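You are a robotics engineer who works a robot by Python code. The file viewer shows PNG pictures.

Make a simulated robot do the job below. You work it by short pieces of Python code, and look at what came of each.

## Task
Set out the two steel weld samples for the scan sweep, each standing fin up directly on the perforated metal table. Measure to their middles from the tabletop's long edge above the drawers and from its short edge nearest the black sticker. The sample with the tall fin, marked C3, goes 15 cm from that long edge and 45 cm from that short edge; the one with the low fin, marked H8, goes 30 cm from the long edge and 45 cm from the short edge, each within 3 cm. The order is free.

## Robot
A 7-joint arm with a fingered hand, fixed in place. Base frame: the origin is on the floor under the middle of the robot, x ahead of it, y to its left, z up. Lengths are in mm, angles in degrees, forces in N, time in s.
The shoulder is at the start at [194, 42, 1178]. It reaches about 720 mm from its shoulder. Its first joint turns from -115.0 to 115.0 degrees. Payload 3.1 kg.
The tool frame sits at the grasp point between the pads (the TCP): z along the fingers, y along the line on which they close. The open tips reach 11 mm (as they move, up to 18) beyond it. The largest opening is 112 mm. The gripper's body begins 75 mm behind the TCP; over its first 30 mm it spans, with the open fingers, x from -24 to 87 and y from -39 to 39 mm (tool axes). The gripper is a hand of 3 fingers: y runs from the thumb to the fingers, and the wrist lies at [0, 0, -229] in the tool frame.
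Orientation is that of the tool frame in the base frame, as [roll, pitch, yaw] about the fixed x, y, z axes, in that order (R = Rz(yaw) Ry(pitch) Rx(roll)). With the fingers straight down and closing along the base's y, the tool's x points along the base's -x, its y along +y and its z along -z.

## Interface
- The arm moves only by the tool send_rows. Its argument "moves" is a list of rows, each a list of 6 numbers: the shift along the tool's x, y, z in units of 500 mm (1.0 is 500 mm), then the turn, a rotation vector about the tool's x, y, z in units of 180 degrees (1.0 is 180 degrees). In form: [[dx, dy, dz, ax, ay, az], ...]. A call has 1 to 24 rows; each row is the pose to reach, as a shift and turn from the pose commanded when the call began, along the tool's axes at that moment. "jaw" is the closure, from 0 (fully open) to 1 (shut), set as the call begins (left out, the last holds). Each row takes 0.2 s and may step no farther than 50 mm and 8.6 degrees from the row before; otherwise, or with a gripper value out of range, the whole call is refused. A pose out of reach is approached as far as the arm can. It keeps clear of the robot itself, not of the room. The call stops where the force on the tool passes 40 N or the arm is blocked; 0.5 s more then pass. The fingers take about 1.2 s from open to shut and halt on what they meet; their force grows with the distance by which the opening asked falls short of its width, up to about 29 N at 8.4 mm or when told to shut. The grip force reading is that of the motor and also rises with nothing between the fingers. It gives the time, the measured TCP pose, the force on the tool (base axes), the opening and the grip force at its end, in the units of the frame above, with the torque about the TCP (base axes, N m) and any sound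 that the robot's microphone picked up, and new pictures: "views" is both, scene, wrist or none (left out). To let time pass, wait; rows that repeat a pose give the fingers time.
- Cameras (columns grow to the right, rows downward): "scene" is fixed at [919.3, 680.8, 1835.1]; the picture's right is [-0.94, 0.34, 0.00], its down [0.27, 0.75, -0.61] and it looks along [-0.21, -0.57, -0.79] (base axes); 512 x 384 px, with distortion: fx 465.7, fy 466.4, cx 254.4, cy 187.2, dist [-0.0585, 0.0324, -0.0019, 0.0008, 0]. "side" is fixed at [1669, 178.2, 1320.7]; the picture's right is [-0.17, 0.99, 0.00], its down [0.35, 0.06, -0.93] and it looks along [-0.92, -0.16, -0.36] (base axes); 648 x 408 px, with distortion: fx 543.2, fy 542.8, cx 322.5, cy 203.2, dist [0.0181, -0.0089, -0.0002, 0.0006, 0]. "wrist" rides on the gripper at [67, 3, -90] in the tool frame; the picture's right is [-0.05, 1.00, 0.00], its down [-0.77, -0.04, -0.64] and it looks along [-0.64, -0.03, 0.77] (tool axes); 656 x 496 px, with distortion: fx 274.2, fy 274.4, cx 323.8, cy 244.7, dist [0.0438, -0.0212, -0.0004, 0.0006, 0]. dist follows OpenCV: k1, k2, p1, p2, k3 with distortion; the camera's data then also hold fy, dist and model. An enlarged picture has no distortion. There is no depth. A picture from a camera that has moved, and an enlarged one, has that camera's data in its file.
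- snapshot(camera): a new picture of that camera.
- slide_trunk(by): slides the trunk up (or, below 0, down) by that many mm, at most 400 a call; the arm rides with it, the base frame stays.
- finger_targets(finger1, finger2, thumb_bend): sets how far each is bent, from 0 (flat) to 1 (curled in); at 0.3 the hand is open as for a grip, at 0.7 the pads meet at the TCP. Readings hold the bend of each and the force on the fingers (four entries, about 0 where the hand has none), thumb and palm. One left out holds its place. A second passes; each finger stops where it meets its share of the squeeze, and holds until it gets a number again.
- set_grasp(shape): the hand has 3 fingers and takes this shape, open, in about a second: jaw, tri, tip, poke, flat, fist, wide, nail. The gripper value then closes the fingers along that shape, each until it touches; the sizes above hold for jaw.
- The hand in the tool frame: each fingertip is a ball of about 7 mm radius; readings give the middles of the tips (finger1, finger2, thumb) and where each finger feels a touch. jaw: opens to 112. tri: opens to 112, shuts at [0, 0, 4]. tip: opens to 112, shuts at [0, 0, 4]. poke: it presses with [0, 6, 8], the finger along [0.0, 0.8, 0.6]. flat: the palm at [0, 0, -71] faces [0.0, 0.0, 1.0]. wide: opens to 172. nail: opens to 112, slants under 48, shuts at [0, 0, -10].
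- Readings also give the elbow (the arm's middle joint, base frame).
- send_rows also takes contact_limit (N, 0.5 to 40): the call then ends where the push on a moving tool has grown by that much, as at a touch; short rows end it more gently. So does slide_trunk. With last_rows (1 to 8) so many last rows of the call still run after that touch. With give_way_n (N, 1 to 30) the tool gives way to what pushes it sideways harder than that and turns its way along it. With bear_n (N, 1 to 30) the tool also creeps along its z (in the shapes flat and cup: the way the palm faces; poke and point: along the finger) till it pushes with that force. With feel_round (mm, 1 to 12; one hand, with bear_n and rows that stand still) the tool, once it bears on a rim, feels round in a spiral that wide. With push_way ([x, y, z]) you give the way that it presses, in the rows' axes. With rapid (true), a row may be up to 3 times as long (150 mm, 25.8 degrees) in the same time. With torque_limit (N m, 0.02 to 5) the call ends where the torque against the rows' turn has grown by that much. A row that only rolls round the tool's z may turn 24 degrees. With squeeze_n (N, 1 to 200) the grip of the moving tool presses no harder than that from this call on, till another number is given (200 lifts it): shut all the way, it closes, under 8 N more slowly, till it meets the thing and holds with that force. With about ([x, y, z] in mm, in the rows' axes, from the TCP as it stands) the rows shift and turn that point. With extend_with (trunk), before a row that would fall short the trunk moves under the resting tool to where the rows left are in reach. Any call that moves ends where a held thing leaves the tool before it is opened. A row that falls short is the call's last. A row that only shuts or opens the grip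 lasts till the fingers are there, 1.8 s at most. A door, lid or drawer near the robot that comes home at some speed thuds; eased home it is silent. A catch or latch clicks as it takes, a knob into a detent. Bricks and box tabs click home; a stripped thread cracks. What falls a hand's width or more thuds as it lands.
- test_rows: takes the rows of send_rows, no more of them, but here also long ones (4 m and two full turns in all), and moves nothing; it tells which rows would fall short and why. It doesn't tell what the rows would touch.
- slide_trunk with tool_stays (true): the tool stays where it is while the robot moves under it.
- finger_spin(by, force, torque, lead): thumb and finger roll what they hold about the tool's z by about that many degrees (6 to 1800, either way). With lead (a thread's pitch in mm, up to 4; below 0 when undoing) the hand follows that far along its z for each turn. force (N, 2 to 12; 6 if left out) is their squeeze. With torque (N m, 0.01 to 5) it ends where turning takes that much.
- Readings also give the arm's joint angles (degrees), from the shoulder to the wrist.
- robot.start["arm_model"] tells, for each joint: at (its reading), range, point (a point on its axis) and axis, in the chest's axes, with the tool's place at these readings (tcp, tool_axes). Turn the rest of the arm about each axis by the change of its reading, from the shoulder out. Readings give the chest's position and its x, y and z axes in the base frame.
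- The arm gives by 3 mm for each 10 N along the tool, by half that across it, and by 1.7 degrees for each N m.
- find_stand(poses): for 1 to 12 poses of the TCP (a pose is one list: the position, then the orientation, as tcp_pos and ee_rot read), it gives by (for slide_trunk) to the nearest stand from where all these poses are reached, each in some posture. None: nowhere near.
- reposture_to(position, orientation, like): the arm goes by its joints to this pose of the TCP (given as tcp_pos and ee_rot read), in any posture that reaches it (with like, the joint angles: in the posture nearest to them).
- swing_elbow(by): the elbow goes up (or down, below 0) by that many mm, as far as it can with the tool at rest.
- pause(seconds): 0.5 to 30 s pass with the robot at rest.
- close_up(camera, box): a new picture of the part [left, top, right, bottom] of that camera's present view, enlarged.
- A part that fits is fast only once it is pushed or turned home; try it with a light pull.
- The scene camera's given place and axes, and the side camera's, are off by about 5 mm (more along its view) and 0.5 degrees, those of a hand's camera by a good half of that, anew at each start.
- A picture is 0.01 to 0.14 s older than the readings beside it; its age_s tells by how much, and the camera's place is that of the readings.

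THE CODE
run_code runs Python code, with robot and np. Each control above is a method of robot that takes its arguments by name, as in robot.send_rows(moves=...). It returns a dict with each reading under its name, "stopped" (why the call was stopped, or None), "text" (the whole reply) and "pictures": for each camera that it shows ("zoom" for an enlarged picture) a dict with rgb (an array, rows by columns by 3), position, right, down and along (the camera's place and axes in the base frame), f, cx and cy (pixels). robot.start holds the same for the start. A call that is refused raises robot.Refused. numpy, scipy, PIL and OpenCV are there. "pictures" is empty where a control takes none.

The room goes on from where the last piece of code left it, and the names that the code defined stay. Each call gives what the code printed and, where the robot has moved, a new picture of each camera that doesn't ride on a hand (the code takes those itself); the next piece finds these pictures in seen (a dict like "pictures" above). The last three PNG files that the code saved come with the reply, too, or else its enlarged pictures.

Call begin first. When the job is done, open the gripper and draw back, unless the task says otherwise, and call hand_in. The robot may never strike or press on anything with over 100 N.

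Request:
begin()

```text
The code runs in /workdir/runs/start0.
t: 0.0
tcp_pos: [400.2, 313.4, 1123.2]
ee_rot: [-179.9, -0.1, 180.0]
force: [0.3, -0.1, -0.4]
wrist_torque: [0.01, -0.02, 0.0]
width: 112.0
grasp_force: 0.0
shape: jaw
bend: [0.3, 0.3, 0.3]
finger forces: [0.1, 0.0, 0.0, 0.1, 0.0, 0.0]
fingertips: [[9.9, 62.0, 5.5], [-9.9, 62.2, 4.6], [0.2, -62.7, 3.6]]
joint angles: [-17.2, -35.4, 20.4, 91.7, 0.0, 67.9, -37.4]
elbow: [263.3, 132.4, 1408.2]
trunk travel left (down, up): [-775.0, 215.0]
chest position: [1.6, 2.3, 1197.5]
chest axes: [[1.0, -0.0002, -0.0013], [0.0002, 1.0, -0.0025], [0.0013, 0.0025, 1.0]]
at 0 s; pictures: scene, side
```

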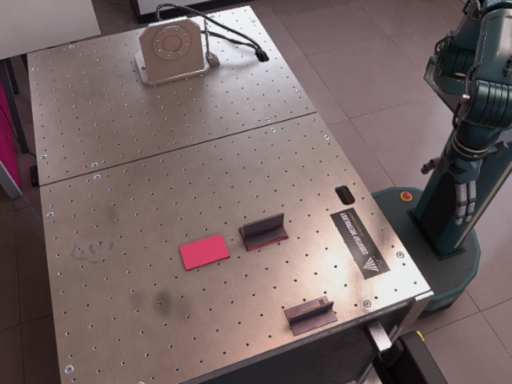

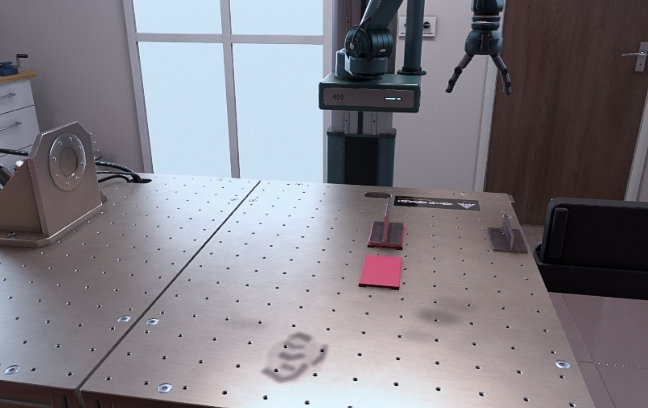

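```python
import numpy as np, cv2
from PIL import Image
print(robot.start.keys())
for k,v in robot.start.items():
    if k not in('pictures','text'): print(k,v)
for k,p in robot.start['pictures'].items():
    print(k,{a:b for a,b in p.items() if a!='rgb'})
def save(p,name,s=1):
    im=Image.fromarray(p['rgb'].astype(np.uint8))
    if s!=1: im=im.resize((int(im.width*s),int(im.height*s)),Image.LANCZOS)
    im.save(name)
r=robot.close_up(camera='scene',box=[170,190,350,345]); z1=r['pictures']['zoom']; save(z1,'z1.png')
print({a:b for a,b in z1.items() if a!='rgb'}, z1['rgb'].shape)
r=robot.close_up(camera='side',box=[345,175,555,305]); z2=r['pictures']['zoom']; save(z2,'z2.png')
r=robot.snapshot(camera='wrist'); w0=r['pictures']['wrist']; save(w0,'w0.png')
print({a:b for a,b in w0.items() if a!='rgb'})
```

```text
dict_keys(['stopped', 'text', 't', 'tcp_pos', 'ee_rot', 'force', 'wrist_torque', 'width', 'grasp_force', 'shape', 'bend', 'finger forces', 'fingertips', 'joint angles', 'elbow', 'trunk travel left (down, up)', 'chest position', 'chest axes', 'pictures', 'arm_model'])
stopped None
t 0.0
tcp_pos [400.2, 313.4, 1123.2]
ee_rot [-179.9, -0.1, 180.0]
force [0.3, -0.1, -0.4]
wrist_torque [0.01, -0.02, 0.0]
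width 112.0
grasp_force 0.0
shape jaw
bend [0.3, 0.3, 0.3]
finger forces [0.1, 0.0, 0.0, 0.1, 0.0, 0.0]
fingertips [[9.9, 62.0, 5.5], [-9.9, 62.2, 4.6], [0.2, -62.7, 3.6]]
joint angles [-17.2, -35.4, 20.4, 91.7, 0.0, 67.9, -37.4]
elbow [263.3, 132.4, 1408.2]
trunk travel left (down, up) [-775.0, 215.0]
chest position [1.6, 2.3, 1197.5]
chest axes [[1.0, -0.0002, -0.0013], [0.0002, 1.0, -0.0025], [0.0013, 0.0025, 1.0]]
arm_model {'at': [-17.23, -35.42, 20.39, 91.65, 0.04, 67.89, -37.35], 'range': [[-112.0, 112.0], [-135.0, 135.0], [-18.0, 155.0], [2.0, 147.0], [-164.0, 164.0], [-115.0, 115.0], [-172.0, 172.0]], 'point': [[58.6, -2.7, -99.8], [192.2, 38.6, -19.6], [192.2, 38.5, 0.4], [260.7, 128.1, 209.9], [309.2, 191.6, 213.8], [396.2, 305.6, 156.2], [396.3, 305.9, 86.2]], 'axis': [[0.0013, 0.0025, -1.0], [0.0013, 0.0025, -1.0], [-0.7949, 0.6067, 0.0005], [-0.7949, 0.6067, 0.0005], [0.5629, 0.7378, -0.3727], [-0.7948, 0.6069, 0.0011], [0.0016, 0.0039, -1.0]], 'slides': [False, False, False, False, False, False, False], 'tcp': [396.5, 306.5, -72.5], 'tool_axes': [[-1.0, 0.0002, -0.0016], [0.0002, 1.0, 0.0039], [0.0016, 0.0039, -1.0]]}
scene {'position': array([ 919.3,  680.8, 1835.1]), 'right': array([-0.9405,  0.3398,  0.    ]), 'down': array([ 0.2694,  0.7457, -0.6094]), 'along': array([-0.207 , -0.5732, -0.7929]), 'f': 465.7, 'cx': 254.4, 'cy': 187.2, 'fy': 466.4, 'dist': array([-0.0585,  0.0324, -0.0019,  0.0008,  0.    ]), 'model': 'radial', 'age_s': 0.055}
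wrist {'position': array([ 332.1,  315. , 1212.3]), 'right': array([4.710e-02, 9.989e-01, 8.000e-04]), 'down': array([ 0.7712, -0.0369,  0.6355]), 'along': array([ 0.6348, -0.0292, -0.7721]), 'f': 274.2, 'cx': 323.8, 'cy': 244.7, 'fy': 274.4, 'dist': array([ 0.0438, -0.0212, -0.0004,  0.0006,  0.    ]), 'model': 'radial', 'age_s': 0.03}
side {'position': array([1669. ,  178.2, 1320.7]), 'right': array([-0.1684,  0.9857,  0.    ]), 'down': array([ 0.3533,  0.0603, -0.9336]), 'along': array([-0.9202, -0.1572, -0.3584]), 'f': 543.2, 'cx': 322.5, 'cy': 203.2, 'fy': 542.8, 'dist': array([ 0.0181, -0.0089, -0.0002,  0.0006,  0.    ]), 'model': 'radial', 'age_s': 0.068}
{'position': array([ 919.3,  680.8, 1835.1]), 'right': array([-0.9405,  0.3398,  0.    ]), 'down': array([ 0.2694,  0.7457, -0.6094]), 'along': array([-0.207 , -0.5732, -0.7929]), 'f': 1143.2, 'cx': 242.2, 'cy': -7.0, 'age_s': 0.055} (384, 512, 3)
{'position': array([ 332.1,  315. , 1212.3]), 'right': array([4.710e-02, 9.989e-01, 8.000e-04]), 'down': array([ 0.7712, -0.0369,  0.6355]), 'along': array([ 0.6348, -0.0292, -0.7721]), 'f': 274.2, 'cx': 323.8, 'cy': 244.7, 'fy': 274.4, 'dist': array([ 0.0438, -0.0212, -0.0004,  0.0006,  0.    ]), 'model': 'radial', 'age_s': 0.03}
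at 0 s; pictures: z1.png, z2.png, w0.png
```

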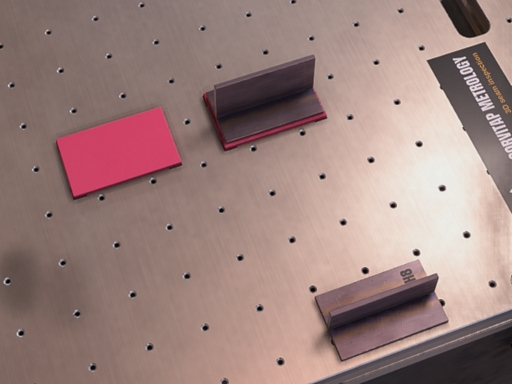

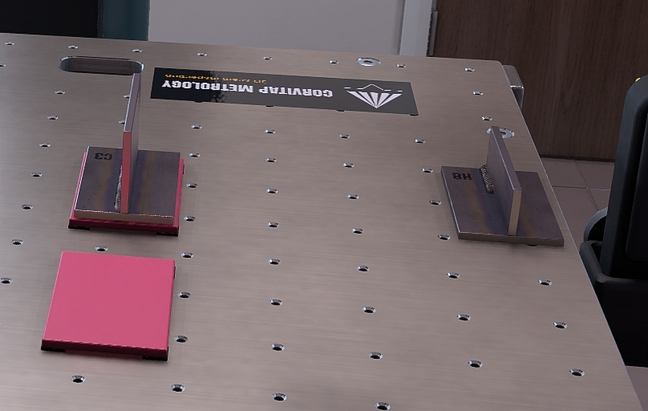

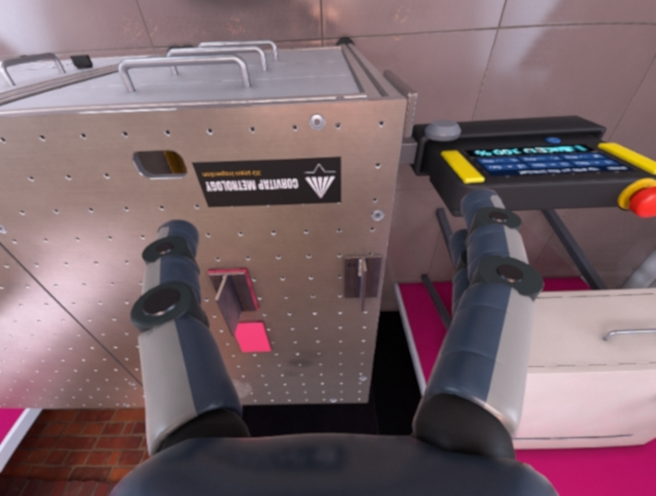

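```python
S=robot.start['pictures']
def ray(p,u,v):
    fx=p['f']; fy=p.get('fy',fx)
    if 'dist' in p and p['dist'] is not None:
        K=np.array([[fx,0,p['cx']],[0,fy,p['cy']],[0,0,1.]])
        xy=cv2.undistortPoints(np.array([[[u,v]]],float),K,np.array(p['dist'],float))[0,0]
    else: xy=np.array([(u-p['cx'])/fx,(v-p['cy'])/fy])
    d=xy[0]*np.array(p['right'])+xy[1]*np.array(p['down'])+np.array(p['along'])
    return np.array(p['position'],float),d/np.linalg.norm(d)
def onz(p,u,v,z):
    o,d=ray(p,u,v); return o+d*(z-o[2])/d[2]
def tri(*obs):
    A=np.zeros((3,3));b=np.zeros(3);rs=[]
    for p,u,v in obs:
        o,d=ray(p,u,v); M=np.eye(3)-np.outer(d,d);A+=M;b+=M@o;rs.append((o,M))
    x=np.linalg.solve(A,b)
    return x,[round(float(np.linalg.norm(M@(x-o))),1) for o,M in rs]
def proj(p,X):
    X=np.array(X,float)-np.array(p['position'])
    c=np.array([X@np.array(p['right']),X@np.array(p['down']),X@np.array(p['along'])])
    K=np.array([[p['f'],0,p['cx']],[0,p.get('fy',p['f']),p['cy']],[0,0,1.]])
    d=np.array(p.get('dist',np.zeros(5)),float)
    return cv2.projectPoints(c.reshape(1,3),np.zeros(3),np.zeros(3),K,d)[0][0,0]
np.set_printoptions(precision=1,suppress=True)
# pink pad corners
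print(tri((z1,56,139),(z2,42,347)))
print(tri((z1,163,107),(z2,63,252)))
print(tri((z1,181,161),(z2,175,260)))
print(tri((z1,73,194),(z2,167,354)))
print('H8')
print(tri((z1,340,360),(z2,563,242)))
print(tri((z1,315,297),(z2,458,235)))
print(tri((z1,420,260),(z2,442,167)))
print(tri((z1,448,320),(z2,537,173)))
print('C3 fin top')
print(tri((z1,215,86),(z2,128,128)))
print(tri((z1,314,55),(z2,137,72)))
print('H8 fin top')
print(tri((z1,330,316),(z2,517,190)))
print(tri((z1,438,275),(z2,495,127)))
r=robot.close_up(camera='scene',box=[300,170,470,330]); z3=r['pictures']['zoom']; save(z3,'z3.png',2)
r=robot.close_up(camera='scene',box=[150,90,370,250]); z4=r['pictures']['zoom']; save(z4,'z4.png',2)
save(w0,'w0.png',2)
```

```text
(array([899. , 102.7, 884.1]), [3.8, 3.8])
(array([792.4, 103.9, 886.5]), [3.1, 3.1])
(array([794.8, 167.7, 888.2]), [3.6, 3.6])
(array([898.9, 166.6, 886.5]), [4.4, 4.4])
H8
(array([727.7, 391.3, 885.2]), [3.4, 3.4])
(array([726.2, 332.3, 884.2]), [3.2, 3.2])
(array([626.2, 333.3, 885.7]), [3.9, 3.9])
(array([627.6, 391.8, 886.4]), [4.0, 4.0])
C3 fin top
(array([748.9, 136.3, 948.6]), [2.9, 2.9])
(array([650.5, 135.7, 948. ]), [3.6, 3.6])
H8 fin top
(array([726.8, 362.7, 915.6]), [2.5, 2.5])
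(array([627.3, 362.4, 916.2]), [4.1, 4.1])
at 0 s; pictures: z3.png, z4.png, w0.png
```

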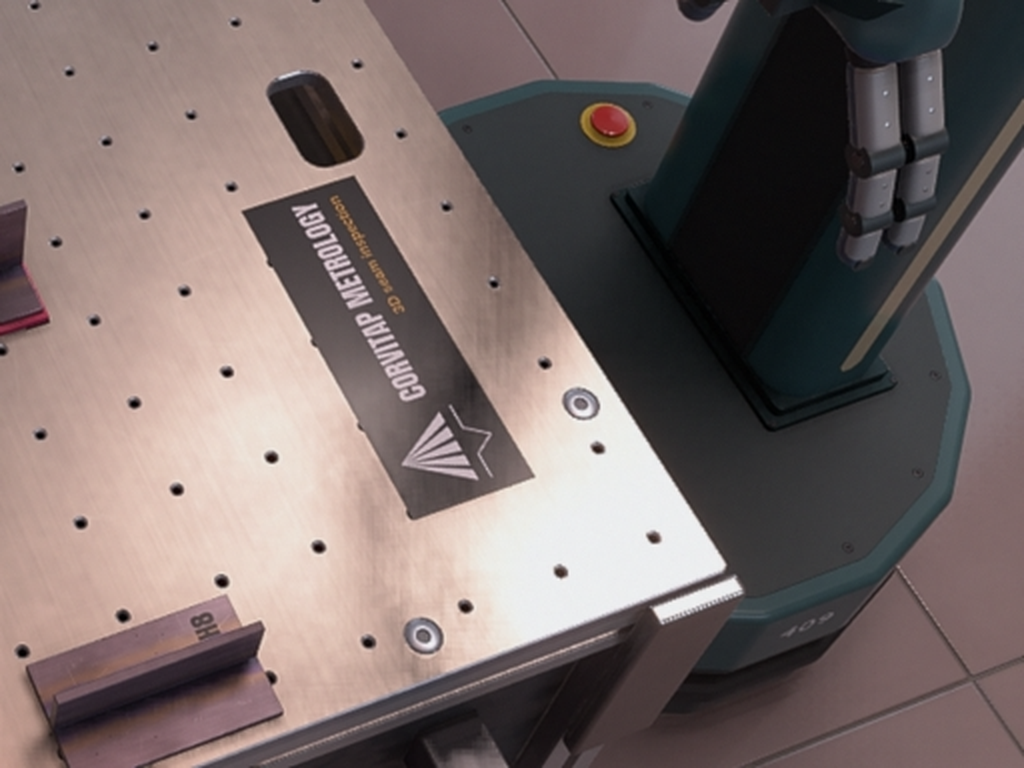

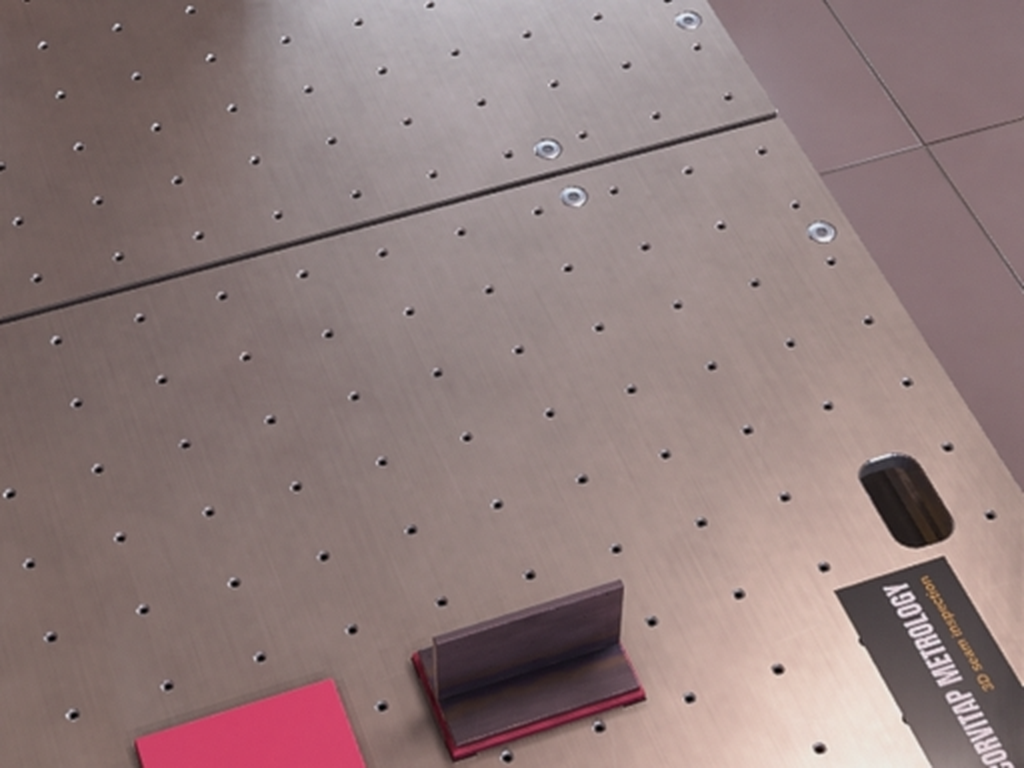

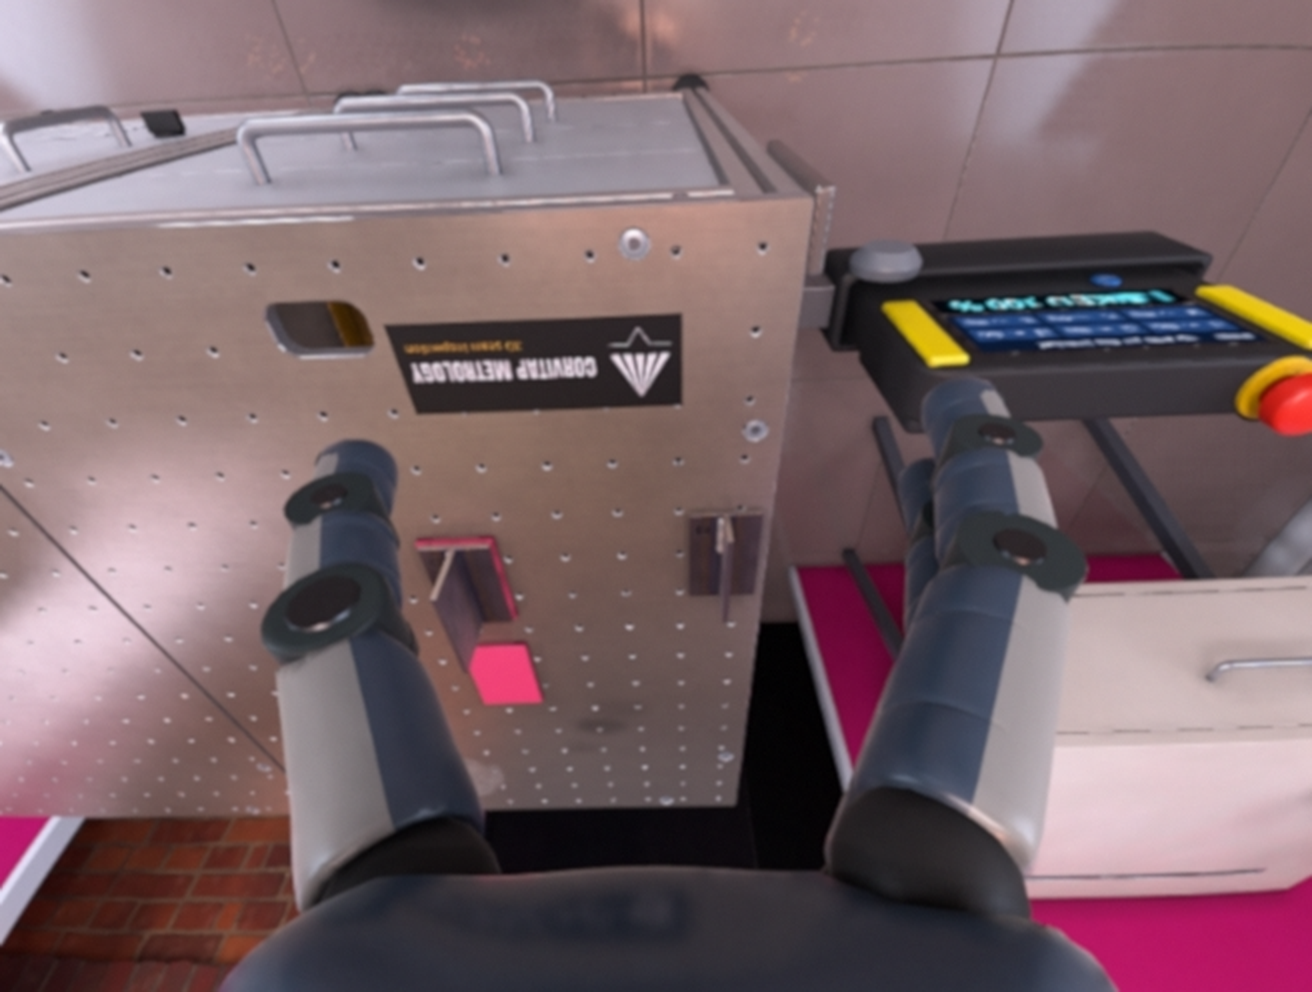

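```python
h=lambda U,s=2:(U+.5)/s-.5
def T(*o): return tri(*[(p,h(u,s),h(v,s)) for p,u,v,s in o])
print('corner',T((z3,727,570,2),(w0,812,197,2),(z2,502,62,1)))
print('bolt1',T((z3,581,403,2),(w0,634,243,2),(z2,369,62,1)))
print('bolt2',T((z3,424,635,2),(w0,755,430,2),(z2,500,132,1)))
print('st',T((z3,535,476,2),(w0,682,314,2),(z2,411,82,1)))
print('st',T((z3,354,176,2),(w0,386,325,2),(z2,155,67,1)))
print('st',T((z3,242,210,2),(w0,417,413,2),(z2,150,98,1)))
print('st',T((z3,413,520,2),(w0,682,403,2),(z2,418,115,1)))
for z in (875,880,885):
    print(z)
    for U,V in [(727,570),(440,115),(365,0),(245,750)]: print(' scene',onz(z3,h(U),h(V),z))
    print(' scene seam',onz(z4,h(777),h(114),z))
    for U,V in [(812,197),(400,216),(5,230),(737,805),(780,450)]: print(' wrist',onz(w0,h(U),h(V),z))
```

```text
corner (array([403.8, 400.3, 883.3]), [5.2, 0.9, 5.6])
bolt1 (array([421.9, 301.6, 884.1]), [5.9, 1.5, 4.6])
bolt2 (array([550.7, 380.4, 883.4]), [4.5, 0.8, 4.0])
st (array([463.4, 328.6, 884.9]), [5.6, 1.2, 4.7])
st (array([463.3, 143. , 883.8]), [6.3, 3.9, 2.5])
st (array([527.2, 142. , 883. ]), [6.1, 3.5, 2.7])
st (array([527.2, 328.1, 882.8]), [4.9, 1.3, 3.8])
875
 scene [395.8 393.  875. ]
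 scene [393.7 110.5 875. ]
 scene [394.4  24.  875. ]
 scene [646.1 394.5 875. ]
 scene seam [ 397.2 -216.3  875. ]
 wrist [406.1 401.7 875. ]
 wrist [405.1 173.  875. ]
 wrist [402.  -52.9 875. ]
 wrist [1217.3  404.9  875. ]
 wrist [575.5 402.8 875. ]
880
 scene [398.5 394.5 880. ]
 scene [396.4 113.5 880. ]
 scene [397.1  27.4 880. ]
 scene [647.5 396.  880. ]
 scene seam [ 399.9 -211.6  880. ]
 wrist [405.  400.4 880. ]
 wrist [404.  175.2 880. ]
 wrist [400.9 -47.5 880. ]
 wrist [1204.1  403.5  880. ]
 wrist [571.9 401.5 880. ]
885
 scene [401.2 396.  885. ]
 scene [399.2 116.4 885. ]
 scene [399.8  30.8 885. ]
 scene [649.  397.5 885. ]
 scene seam [ 402.7 -207.   885. ]
 wrist [403.9 399.2 885. ]
 wrist [402.9 177.3 885. ]
 wrist [399.9 -42.  885. ]
 wrist [1191.   402.2  885. ]
 wrist [568.3 400.2 885. ]
at 0 s; pictures: none, as the robot has not moved
```

```python
from scipy.spatial.transform import Rotation as Rot
last={'r':robot.start}
def show(r):
    last['r']=r
    print({k:r.get(k) for k in('t','stopped','tcp_pos','ee_rot','force','wrist_torque','width','grasp_force')})
    if 'sound' in r['text'].lower() or 'short' in r['text'].lower(): print(r['text'])
    return r
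def pose():
    r=last['r']; return np.array(r['tcp_pos'],float),Rot.from_euler('xyz',r['ee_rot'],degrees=True)
DOWN=Rot.from_euler('xyz',[180,0,180],degrees=True)
def rows_to(P,R=None,step=30,astep=6,ease=True):
    p,Rc=pose()
    d=Rc.inv().apply(np.array(P,float)-p)
    rv=np.zeros(3) if R is None else (Rc.inv()*R).as_rotvec(degrees=True)
    n=max(np.linalg.norm(d)/step,np.linalg.norm(rv)/astep,1)
    if ease: n*=1.57
    n=int(min(24,np.ceil(n)))
    rows=[]
    for i in range(1,n+1):
        s=i/n
        if ease: s=.5-.5*np.cos(np.pi*s)
        rows.append(list(map(float,np.r_[d*s/500,rv*s/180])))
    return rows
def go(P,R=None,step=30,ease=True,**kw):
    return show(robot.send_rows(moves=rows_to(P,R,step,ease=ease),**kw))
def wsnap(name,s=2):
    p=robot.snapshot(camera='wrist')['pictures']['wrist']; save(p,name,s); return p
def zoom(cam,box,name,s=2):
    p=robot.close_up(camera=cam,box=box)['pictures']['zoom']; save(p,name,s); return p
print(robot.find_stand(poses=[[677,362,900,180,0,180],[677,362,1050,180,0,180],[700,136,925,180,0,180],[701,-50,900,180,0,180],[551,-50,920,180,0,180],[551,-50,1050,180,0,180]])['text'])
print(robot.test_rows(moves=rows_to([660,362,1030],DOWN))['text'])
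```

```text
by: None
would fall short: row 9, 10, 11, 12, 13, 14, 15 (row 9: the arm is stretched; short by 17.0 mm and 0.0 degrees; no clear posture reaches the last pose from here; it does with the tool turned by [21.0, -21.0, 0.0] degrees about the base axes; with extend_with the robot looks for a place from which the rows are in reach)
fingertips at the last pose, as now bent (base frame): [[648.0, 422.0, 1026.0], [668.0, 422.0, 1026.0], [658.0, 297.0, 1027.0]]
at 0 s; pictures: scene, side
```

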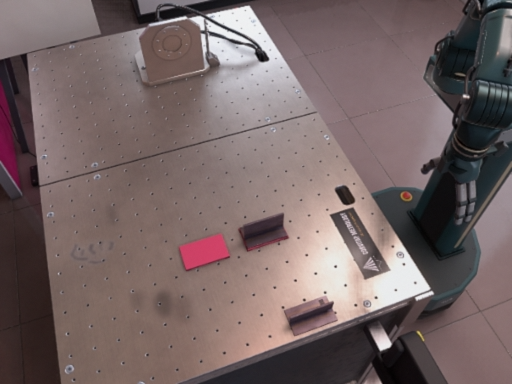

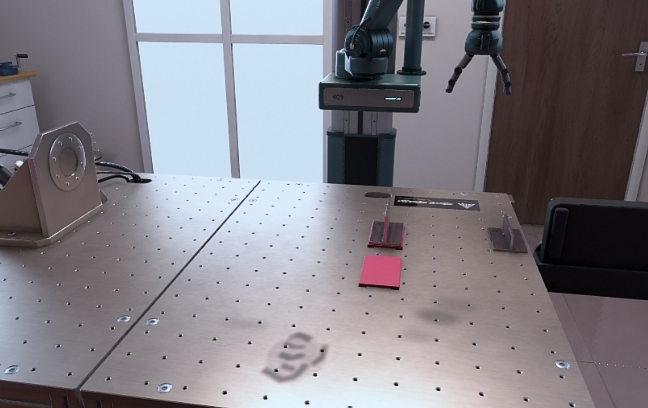

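```python
def Rt(th,flip=False,yaw=0):
    # fingers tilted forward (+x) by th; flip: camera on top/far side
    R=Rot.from_euler('y',-th,degrees=True)*DOWN
    if flip: R=R*Rot.from_euler('z',180,degrees=True)
    return Rot.from_euler('z',yaw,degrees=True)*R
def P6(p,R): return [float(x) for x in list(p)+list(R.as_euler('xyz',degrees=True))]
print(Rt(45).as_matrix(),Rt(45,True).as_matrix())
for name,p in [('H8',[677,362,903]),('H8goal',[701,-50,903]),('C3',[700,136,930]),('C3goal',[551,-50,925])]:
    for flip in(False,True):
        out=[]
        for th in(0,10,15,20,25,30,35,40,45,50,55,60):
            r=robot.find_stand(poses=[P6(p,Rt(th,flip))]); out.append((th,r.get('by')))
        print(name,flip,out)
print(r)
```

```text
[[-0.7 -0.   0.7]
 [ 0.   1.   0. ]
 [-0.7  0.  -0.7]] [[ 0.7  0.   0.7]
 [ 0.  -1.   0. ]
 [ 0.7 -0.  -0.7]]
H8 False [(0, None), (10, None), (15, None), (20, None), (25, None), (30, None), (35, None), (40, None), (45, -100.0), (50, -100.0), (55, -100.0), (60, -100.0)]
H8 True [(0, None), (10, None), (15, None), (20, None), (25, None), (30, None), (35, None), (40, None), (45, -100.0), (50, -100.0), (55, -100.0), (60, -100.0)]
H8goal False [(0, None), (10, None), (15, 0.0), (20, 0.0), (25, -100.0), (30, -100.0), (35, -100.0), (40, 0.0), (45, 0.0), (50, 0.0), (55, 0.0), (60, 0.0)]
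H8goal True [(0, None), (10, None), (15, 0.0), (20, 0.0), (25, -100.0), (30, -100.0), (35, -100.0), (40, 0.0), (45, 0.0), (50, 0.0), (55, 0.0), (60, 0.0)]
C3 False [(0, None), (10, None), (15, 0.0), (20, 0.0), (25, 0.0), (30, 0.0), (35, 0.0), (40, 0.0), (45, 0.0), (50, 0.0), (55, 0.0), (60, 0.0)]
C3 True [(0, None), (10, None), (15, 0.0), (20, 0.0), (25, 0.0), (30, 0.0), (35, 0.0), (40, 0.0), (45, 0.0), (50, 0.0), (55, 0.0), (60, 0.0)]
C3goal False [(0, 0.0), (10, 0.0), (15, 0.0), (20, 0.0), (25, 0.0), (30, 0.0), (35, 0.0), (40, 0.0), (45, 0.0), (50, 0.0), (55, 0.0), (60, 0.0)]
C3goal True [(0, 0.0), (10, 0.0), (15, 0.0), (20, 0.0), (25, 0.0), (30, 0.0), (35, 0.0), (40, 0.0), (45, 0.0), (50, 0.0), (55, 0.0), (60, 0.0)]
{'stopped': None, 'text': 'by: 0.0', 'by': 0.0, 'pictures': {}}
at 0 s; pictures: scene, side
```

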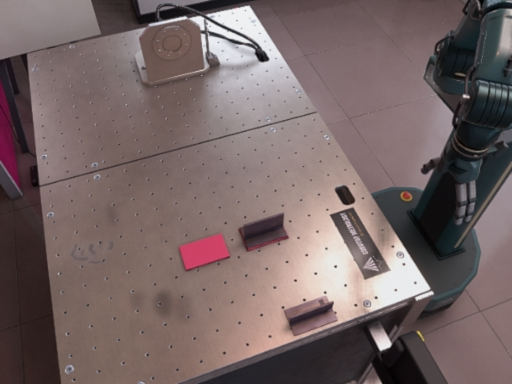

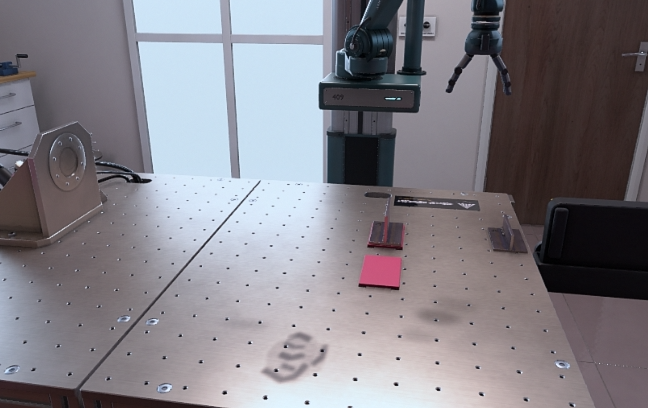

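```python
AM=robot.start['arm_model']
def fk(q,chest=(1.6,2.3,1197.5)):
    R=Rot.identity(); t=np.zeros(3); pts=[]
    for i in range(7):
        a=np.array(AM['axis'][i]);a/=np.linalg.norm(a); p=np.array(AM['point'][i])
        pts.append(R.apply(p)+t)
        Ri=Rot.from_rotvec(a*np.radians(q[i]-AM['at'][i]))
        t=R.apply(p-Ri.apply(p))+t; R=R*Ri
    CA=Rot.from_matrix(np.array(robot.start['chest axes']).T)
    tcp=CA.apply(R.apply(AM['tcp'])+t)+chest
    return tcp,CA*R*Rot.from_matrix(np.array(AM['tool_axes']).T),CA.apply(np.array(pts))+chest
from scipy.optimize import least_squares
lo,hi=np.array(AM['range']).T
def ik(P,R,q0,cz=1197.5):
    def f(q):
        p,Rq,_=fk(q,(1.6,2.3,cz)); return np.r_[p-P,(Rq.inv()*R).as_rotvec()*300,(q-q0)*0.01]
    s=least_squares(f,np.clip(q0,lo+.1,hi-.1),bounds=(lo,hi)); return s.x,np.linalg.norm(s.fun[:6])
q0=np.array(AM['at'])
print(fk(q0)[0])
for th in (42,45,48,52):
  for cz in (1097,1050):
    for s7 in(-150,150):
        q=q0.copy(); q[6]=s7
        qq,e=ik(np.array([677,362,905.]),Rt(th,True),q,cz); print(th,cz,s7,qq,round(e,1))
for P in([701,-50,905.],[700,136,930],[551,-50,925]):
    for s7 in(-150,150):
        q=q0.copy(); q[6]=s7
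        qq,e=ik(np.array(P),Rt(46,True),q,1080); print(P,s7,qq,round(e,1))
zs=zoom('side',[475,205,545,260],'a.png',1.5)
zc=zoom('scene',[275,285,350,345],'b.png',2)
zs2=zoom('side',[350,190,430,260],'c.png',1.5)
```

```text
[ 398.1  308.5 1123.7]
42 1097 -150 [ -32.8   -7.5   62.1   67.9  -69.4   28.3 -172. ] 29.8
42 1097 150 [-24.7 -17.4  71.3  43.9 -44.2  40.1 160.5] 0.0
42 1050 -150 [ -31.9   -9.    54.3   73.6  -69.4   29.3 -172. ] 41.2
42 1050 150 [-25.6 -16.3  65.1  44.4 -39.8  44.2 154.6] 0.0
45 1097 -150 [ -33.6   -6.9   63.5   65.4  -70.3   29.5 -172. ] 18.8
45 1097 150 [-21.3 -22.5  70.8  46.9 -51.6  38.7 168.7] 0.0
45 1050 -150 [ -32.8   -8.3   55.4   71.6  -70.4   30.4 -172. ] 29.8
45 1050 150 [-22.8 -20.6  63.9  48.7 -46.9  41.7 162.4] 0.0
48 1097 -150 [ -34.4   -6.3   65.1   62.6  -71.3   30.9 -172. ] 8.1
48 1097 150 [-53.5  18.9  68.7  53.7 -60.6  28.9 172. ] 0.0
48 1050 -150 [ -33.6   -7.6   56.6   69.4  -71.4   31.5 -172. ] 18.6
48 1050 150 [-19.6 -25.5  63.8  51.3 -53.9  40.6 170. ] 0.0
52 1097 -150 [ -18.5  -27.9   70.3   53.7  -70.1   37.3 -171.6] 0.0
52 1097 150 [-67.9  36.7  73.9  46.  -64.2  27.  172. ] 0.0
52 1050 -150 [ -34.8   -6.6   58.5   66.   -72.8   33.1 -172. ] 4.0
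52 1050 150 [-60.8  27.6  63.   56.1 -63.3  28.9 172. ] 0.0
[701, -50, 905.0] -150 [  50.2  -58.8   51.8   82.7  -92.     6.2 -172. ] 0.0
[701, -50, 905.0] 150 [  8.8  -4.1  42.2 103.3 -16.7 -11.9 103.1] 0.0
[700, 136, 930] -150 [  13.5  -40.    45.5   88.   -79.5   19.1 -172. ] 0.0
[700, 136, 930] 150 [-52.4  48.6  48.   83.  -41.9   4.1 134.5] 0.0
[551, -50, 925] -150 [  68.3  -84.7   30.2  120.9 -143.    19.7 -113.8] 0.0
[551, -50, 925] 150 [ 20.9 -21.1  17.7 147.    0.2 -30.7  89.9] 0.0
at 0 s; pictures: a.png, b.png, c.png
```

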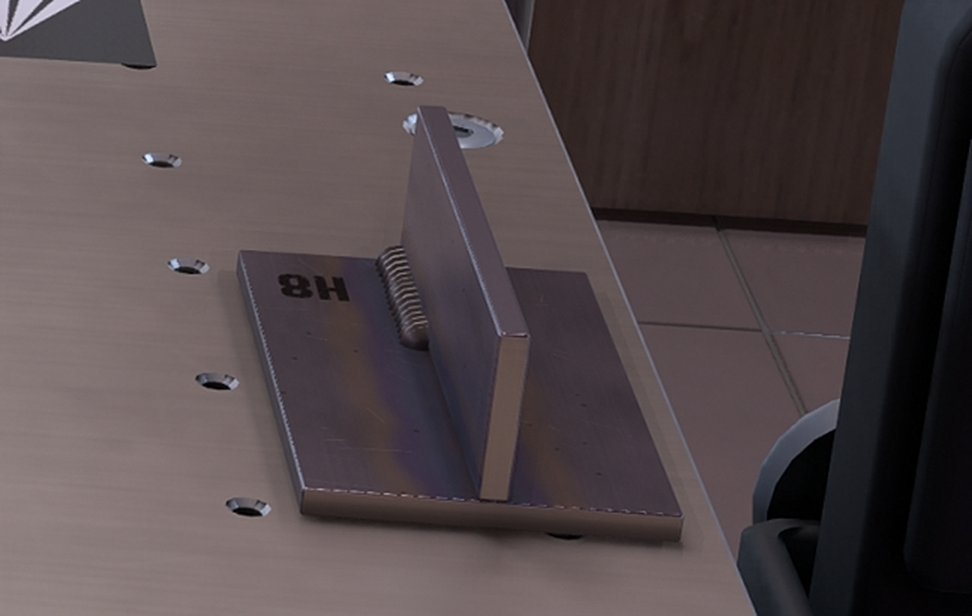

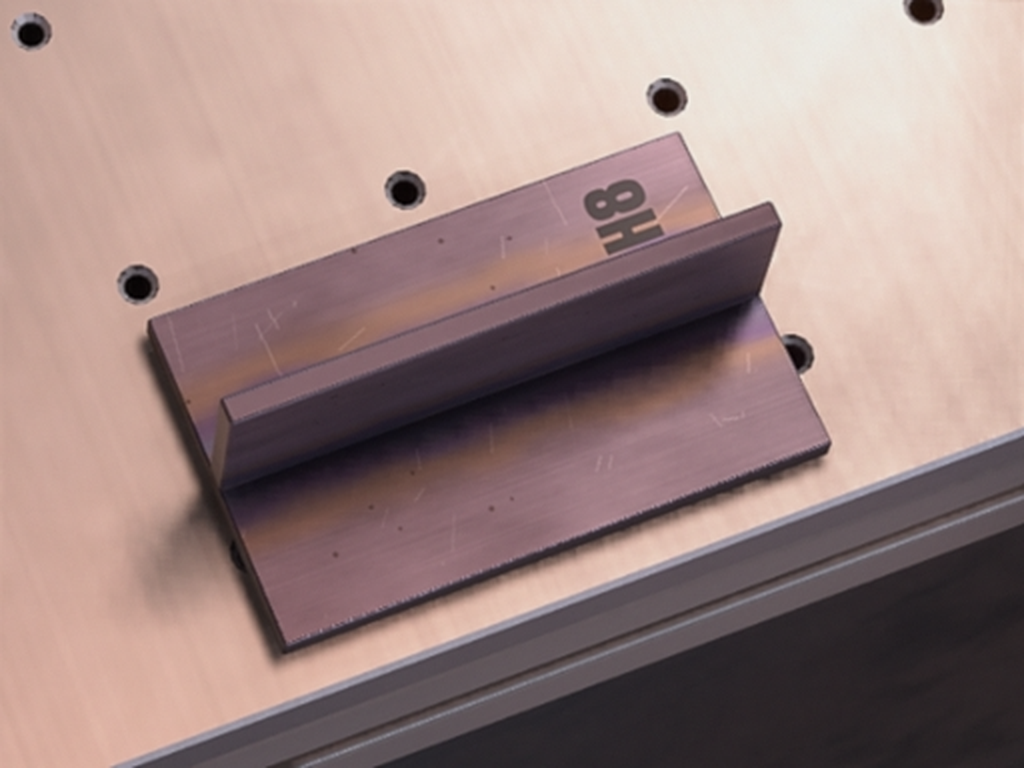

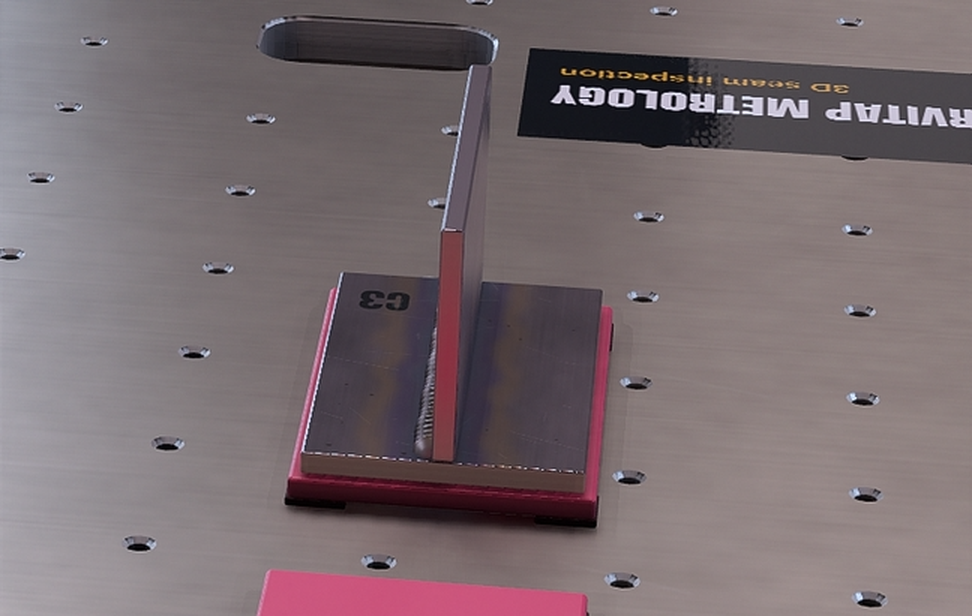

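```python
rows=[[0,0,0,0,0,float(.5-.5*np.cos(np.pi*i/20))*0.999] for i in range(1,21)]
print(robot.test_rows(moves=rows)['text'])
r=show(robot.send_rows(moves=rows)); print(r['joint angles'])
print(robot.test_rows(moves=rows_to([600,340,1100],Rt(45,True)))['text'])
```

```text
every row is in reach
fingertips at the last pose, as now bent (base frame): [[408.0, 249.0, 1119.0], [388.0, 249.0, 1119.0], [398.0, 374.0, 1120.0]]
{'t': 4.5, 'stopped': None, 'tcp_pos': [398.7, 312.9, 1122.8], 'ee_rot': [180.0, -0.2, 0.1], 'force': [-0.5, -0.1, 1.2], 'wrist_torque': [-0.01, -0.01, 0.03], 'width': 112.0, 'grasp_force': 0.1}
[-39.6, -4.1, 16.0, 98.2, 0.0, 65.7, 133.6]
every row is in reach
fingertips at the last pose, as now bent (base frame): [[610.0, 276.0, 1104.0], [596.0, 276.0, 1089.0], [602.0, 401.0, 1097.0]]
at 4 s; pictures: scene, side
```

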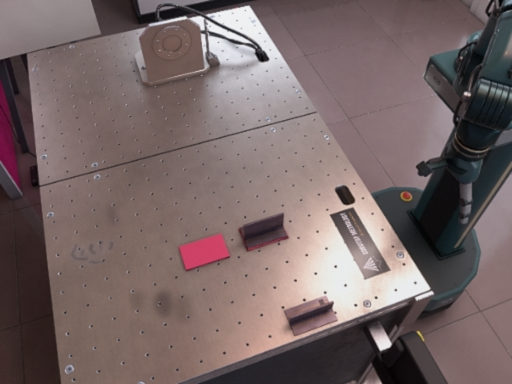

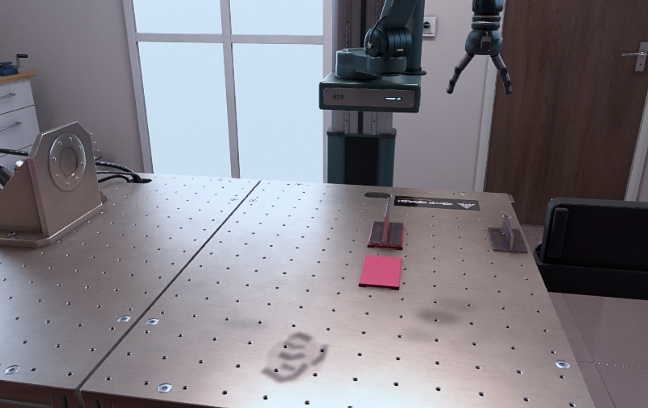

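```python
R8=Rt(44,True)
r=go([620,345,1120],R8); print(r['joint angles'])
r=show(robot.slide_trunk(by=-120)); print(r['joint angles'],r['chest position'])
print(robot.test_rows(moves=rows_to([677,362,905],R8))['text'])
w1=wsnap('w1.png')
```

```text
{'t': 8.0, 'stopped': None, 'tcp_pos': [618.6, 344.0, 1119.6], 'ee_rot': [180.0, -43.9, 0.0], 'force': [0.4, 0.4, -0.2], 'wrist_torque': [-0.03, -0.02, 0.02], 'width': 112.0, 'grasp_force': 0.0}
[-44.3, 5.3, 37.0, 81.7, -49.5, 34.9, 164.1]
{'t': 10.0, 'stopped': None, 'tcp_pos': [619.3, 343.6, 1001.2], 'ee_rot': [179.9, -43.9, 0.1], 'force': [0.1, 0.0, 1.1], 'wrist_torque': [0.02, 0.04, 0.0], 'width': 112.0, 'grasp_force': 0.0}
[-42.8, 3.1, 36.9, 81.8, -49.7, 35.3, 164.7] [0.7, 3.6, 1078.0]
every row is in reach
fingertips at the last pose, as now bent (base frame): [[687.0, 299.0, 907.0], [673.0, 299.0, 893.0], [679.0, 424.0, 900.0]]
at 10 s; pictures: scene, side, w1.png
```

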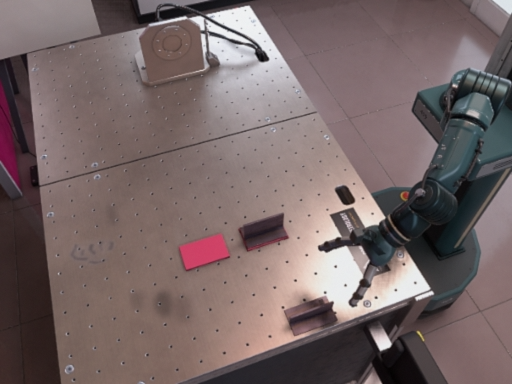

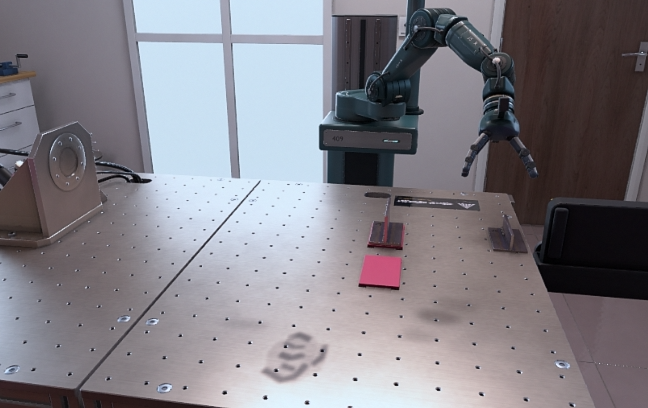

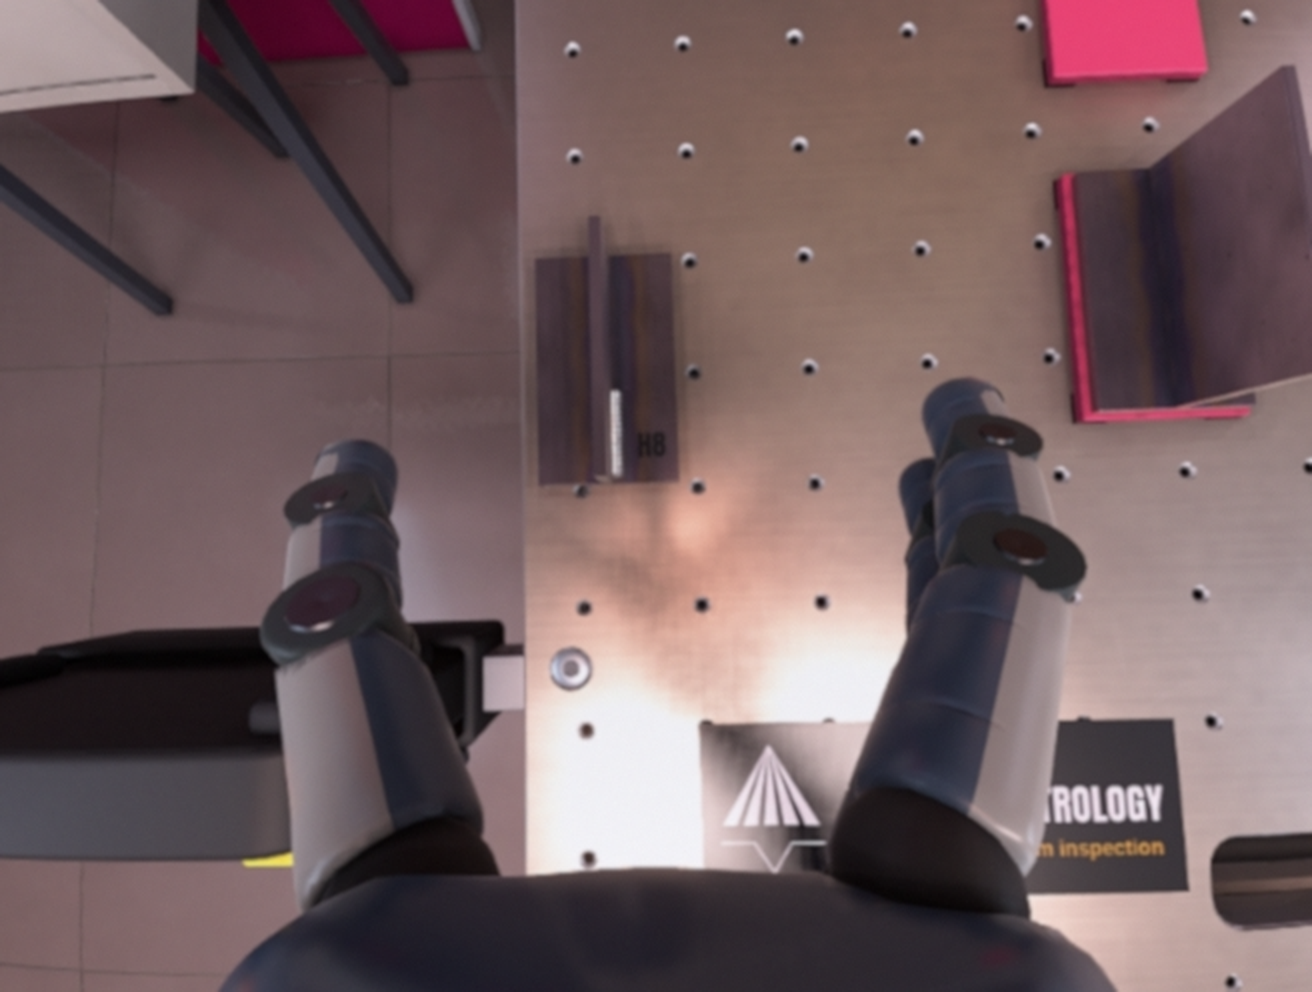

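```python
for U,V in[(535,258),(671,253),(679,481),(539,484)]: print('base',onz(w1,h(U),h(V),885))
for U,V in[(594,216),(601,481)]: print('fin',onz(w1,h(U),h(V),915))
for U,V in[(516,0),(524,600),(527,860)]: print('edge',onz(w1,h(U),h(V),880))
hs=[onz(w1,h(U),h(V),880) for U,V in[(573,49),(575,157),(581,490),(584,608),(587,730),(588,858),(683,43),(795,37),(908,30),(1023,23)]]
print(np.array(hs))
print(T((w1,571,668,2),(w0,755,430,2)),T((w1,700,722,2),(w0,682,403,2)),T((w1,1173,718,2),(w0,417,413,2)))
r=go([677,362,965],R8,jaw=0.68); print(r['joint angles'],r['fingertips'])
w2=wsnap('w2.png')
zs=zoom('side',[460,160,570,265],'a.png',1.5)
```

```text
base [722.  392.2 885. ]
base [721.6 334.4 885. ]
base [624.8 334.3 885. ]
base [625.6 392.3 885. ]
fin [721.3 363.1 915. ]
fin [623.1 363.1 915. ]
edge [842.4 399.4 880. ]
edge [577.7 400.5 880. ]
edge [475.8 400.2 880. ]
[[818.1 374.5 880. ]
 [769.  374.8 880. ]
 [622.9 375.7 880. ]
 [573.7 375.5 880. ]
 [524.9 375.2 880. ]
 [476.1 375.8 880. ]
 [818.  325.9 880. ]
 [817.5 277.2 880. ]
 [817.4 228.8 880. ]
 [817.5 180.1 880. ]]
(array([550.5, 380.8, 884.2]), [0.2, 0.2]) (array([527.6, 329.4, 881.6]), [0.1, 0.1]) (array([526.8, 146. , 881.4]), [0.9, 0.9])
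{'t': 11.3, 'stopped': None, 'tcp_pos': [677.9, 360.4, 961.3], 'ee_rot': [179.9, -43.8, 0.1], 'force': [0.0, 0.7, 0.1], 'wrist_torque': [0.0, -0.01, -0.01], 'width': 49.2, 'grasp_force': 0.4}
[-38.9, 1.2, 57.1, 53.4, -41.2, 39.9, 153.0] [[9.9, 28.5, 4.4], [-10.2, 28.5, 4.4], [-0.1, -35.3, 4.0]]
at 11 s; pictures: scene, side, w2.png, a.png
```

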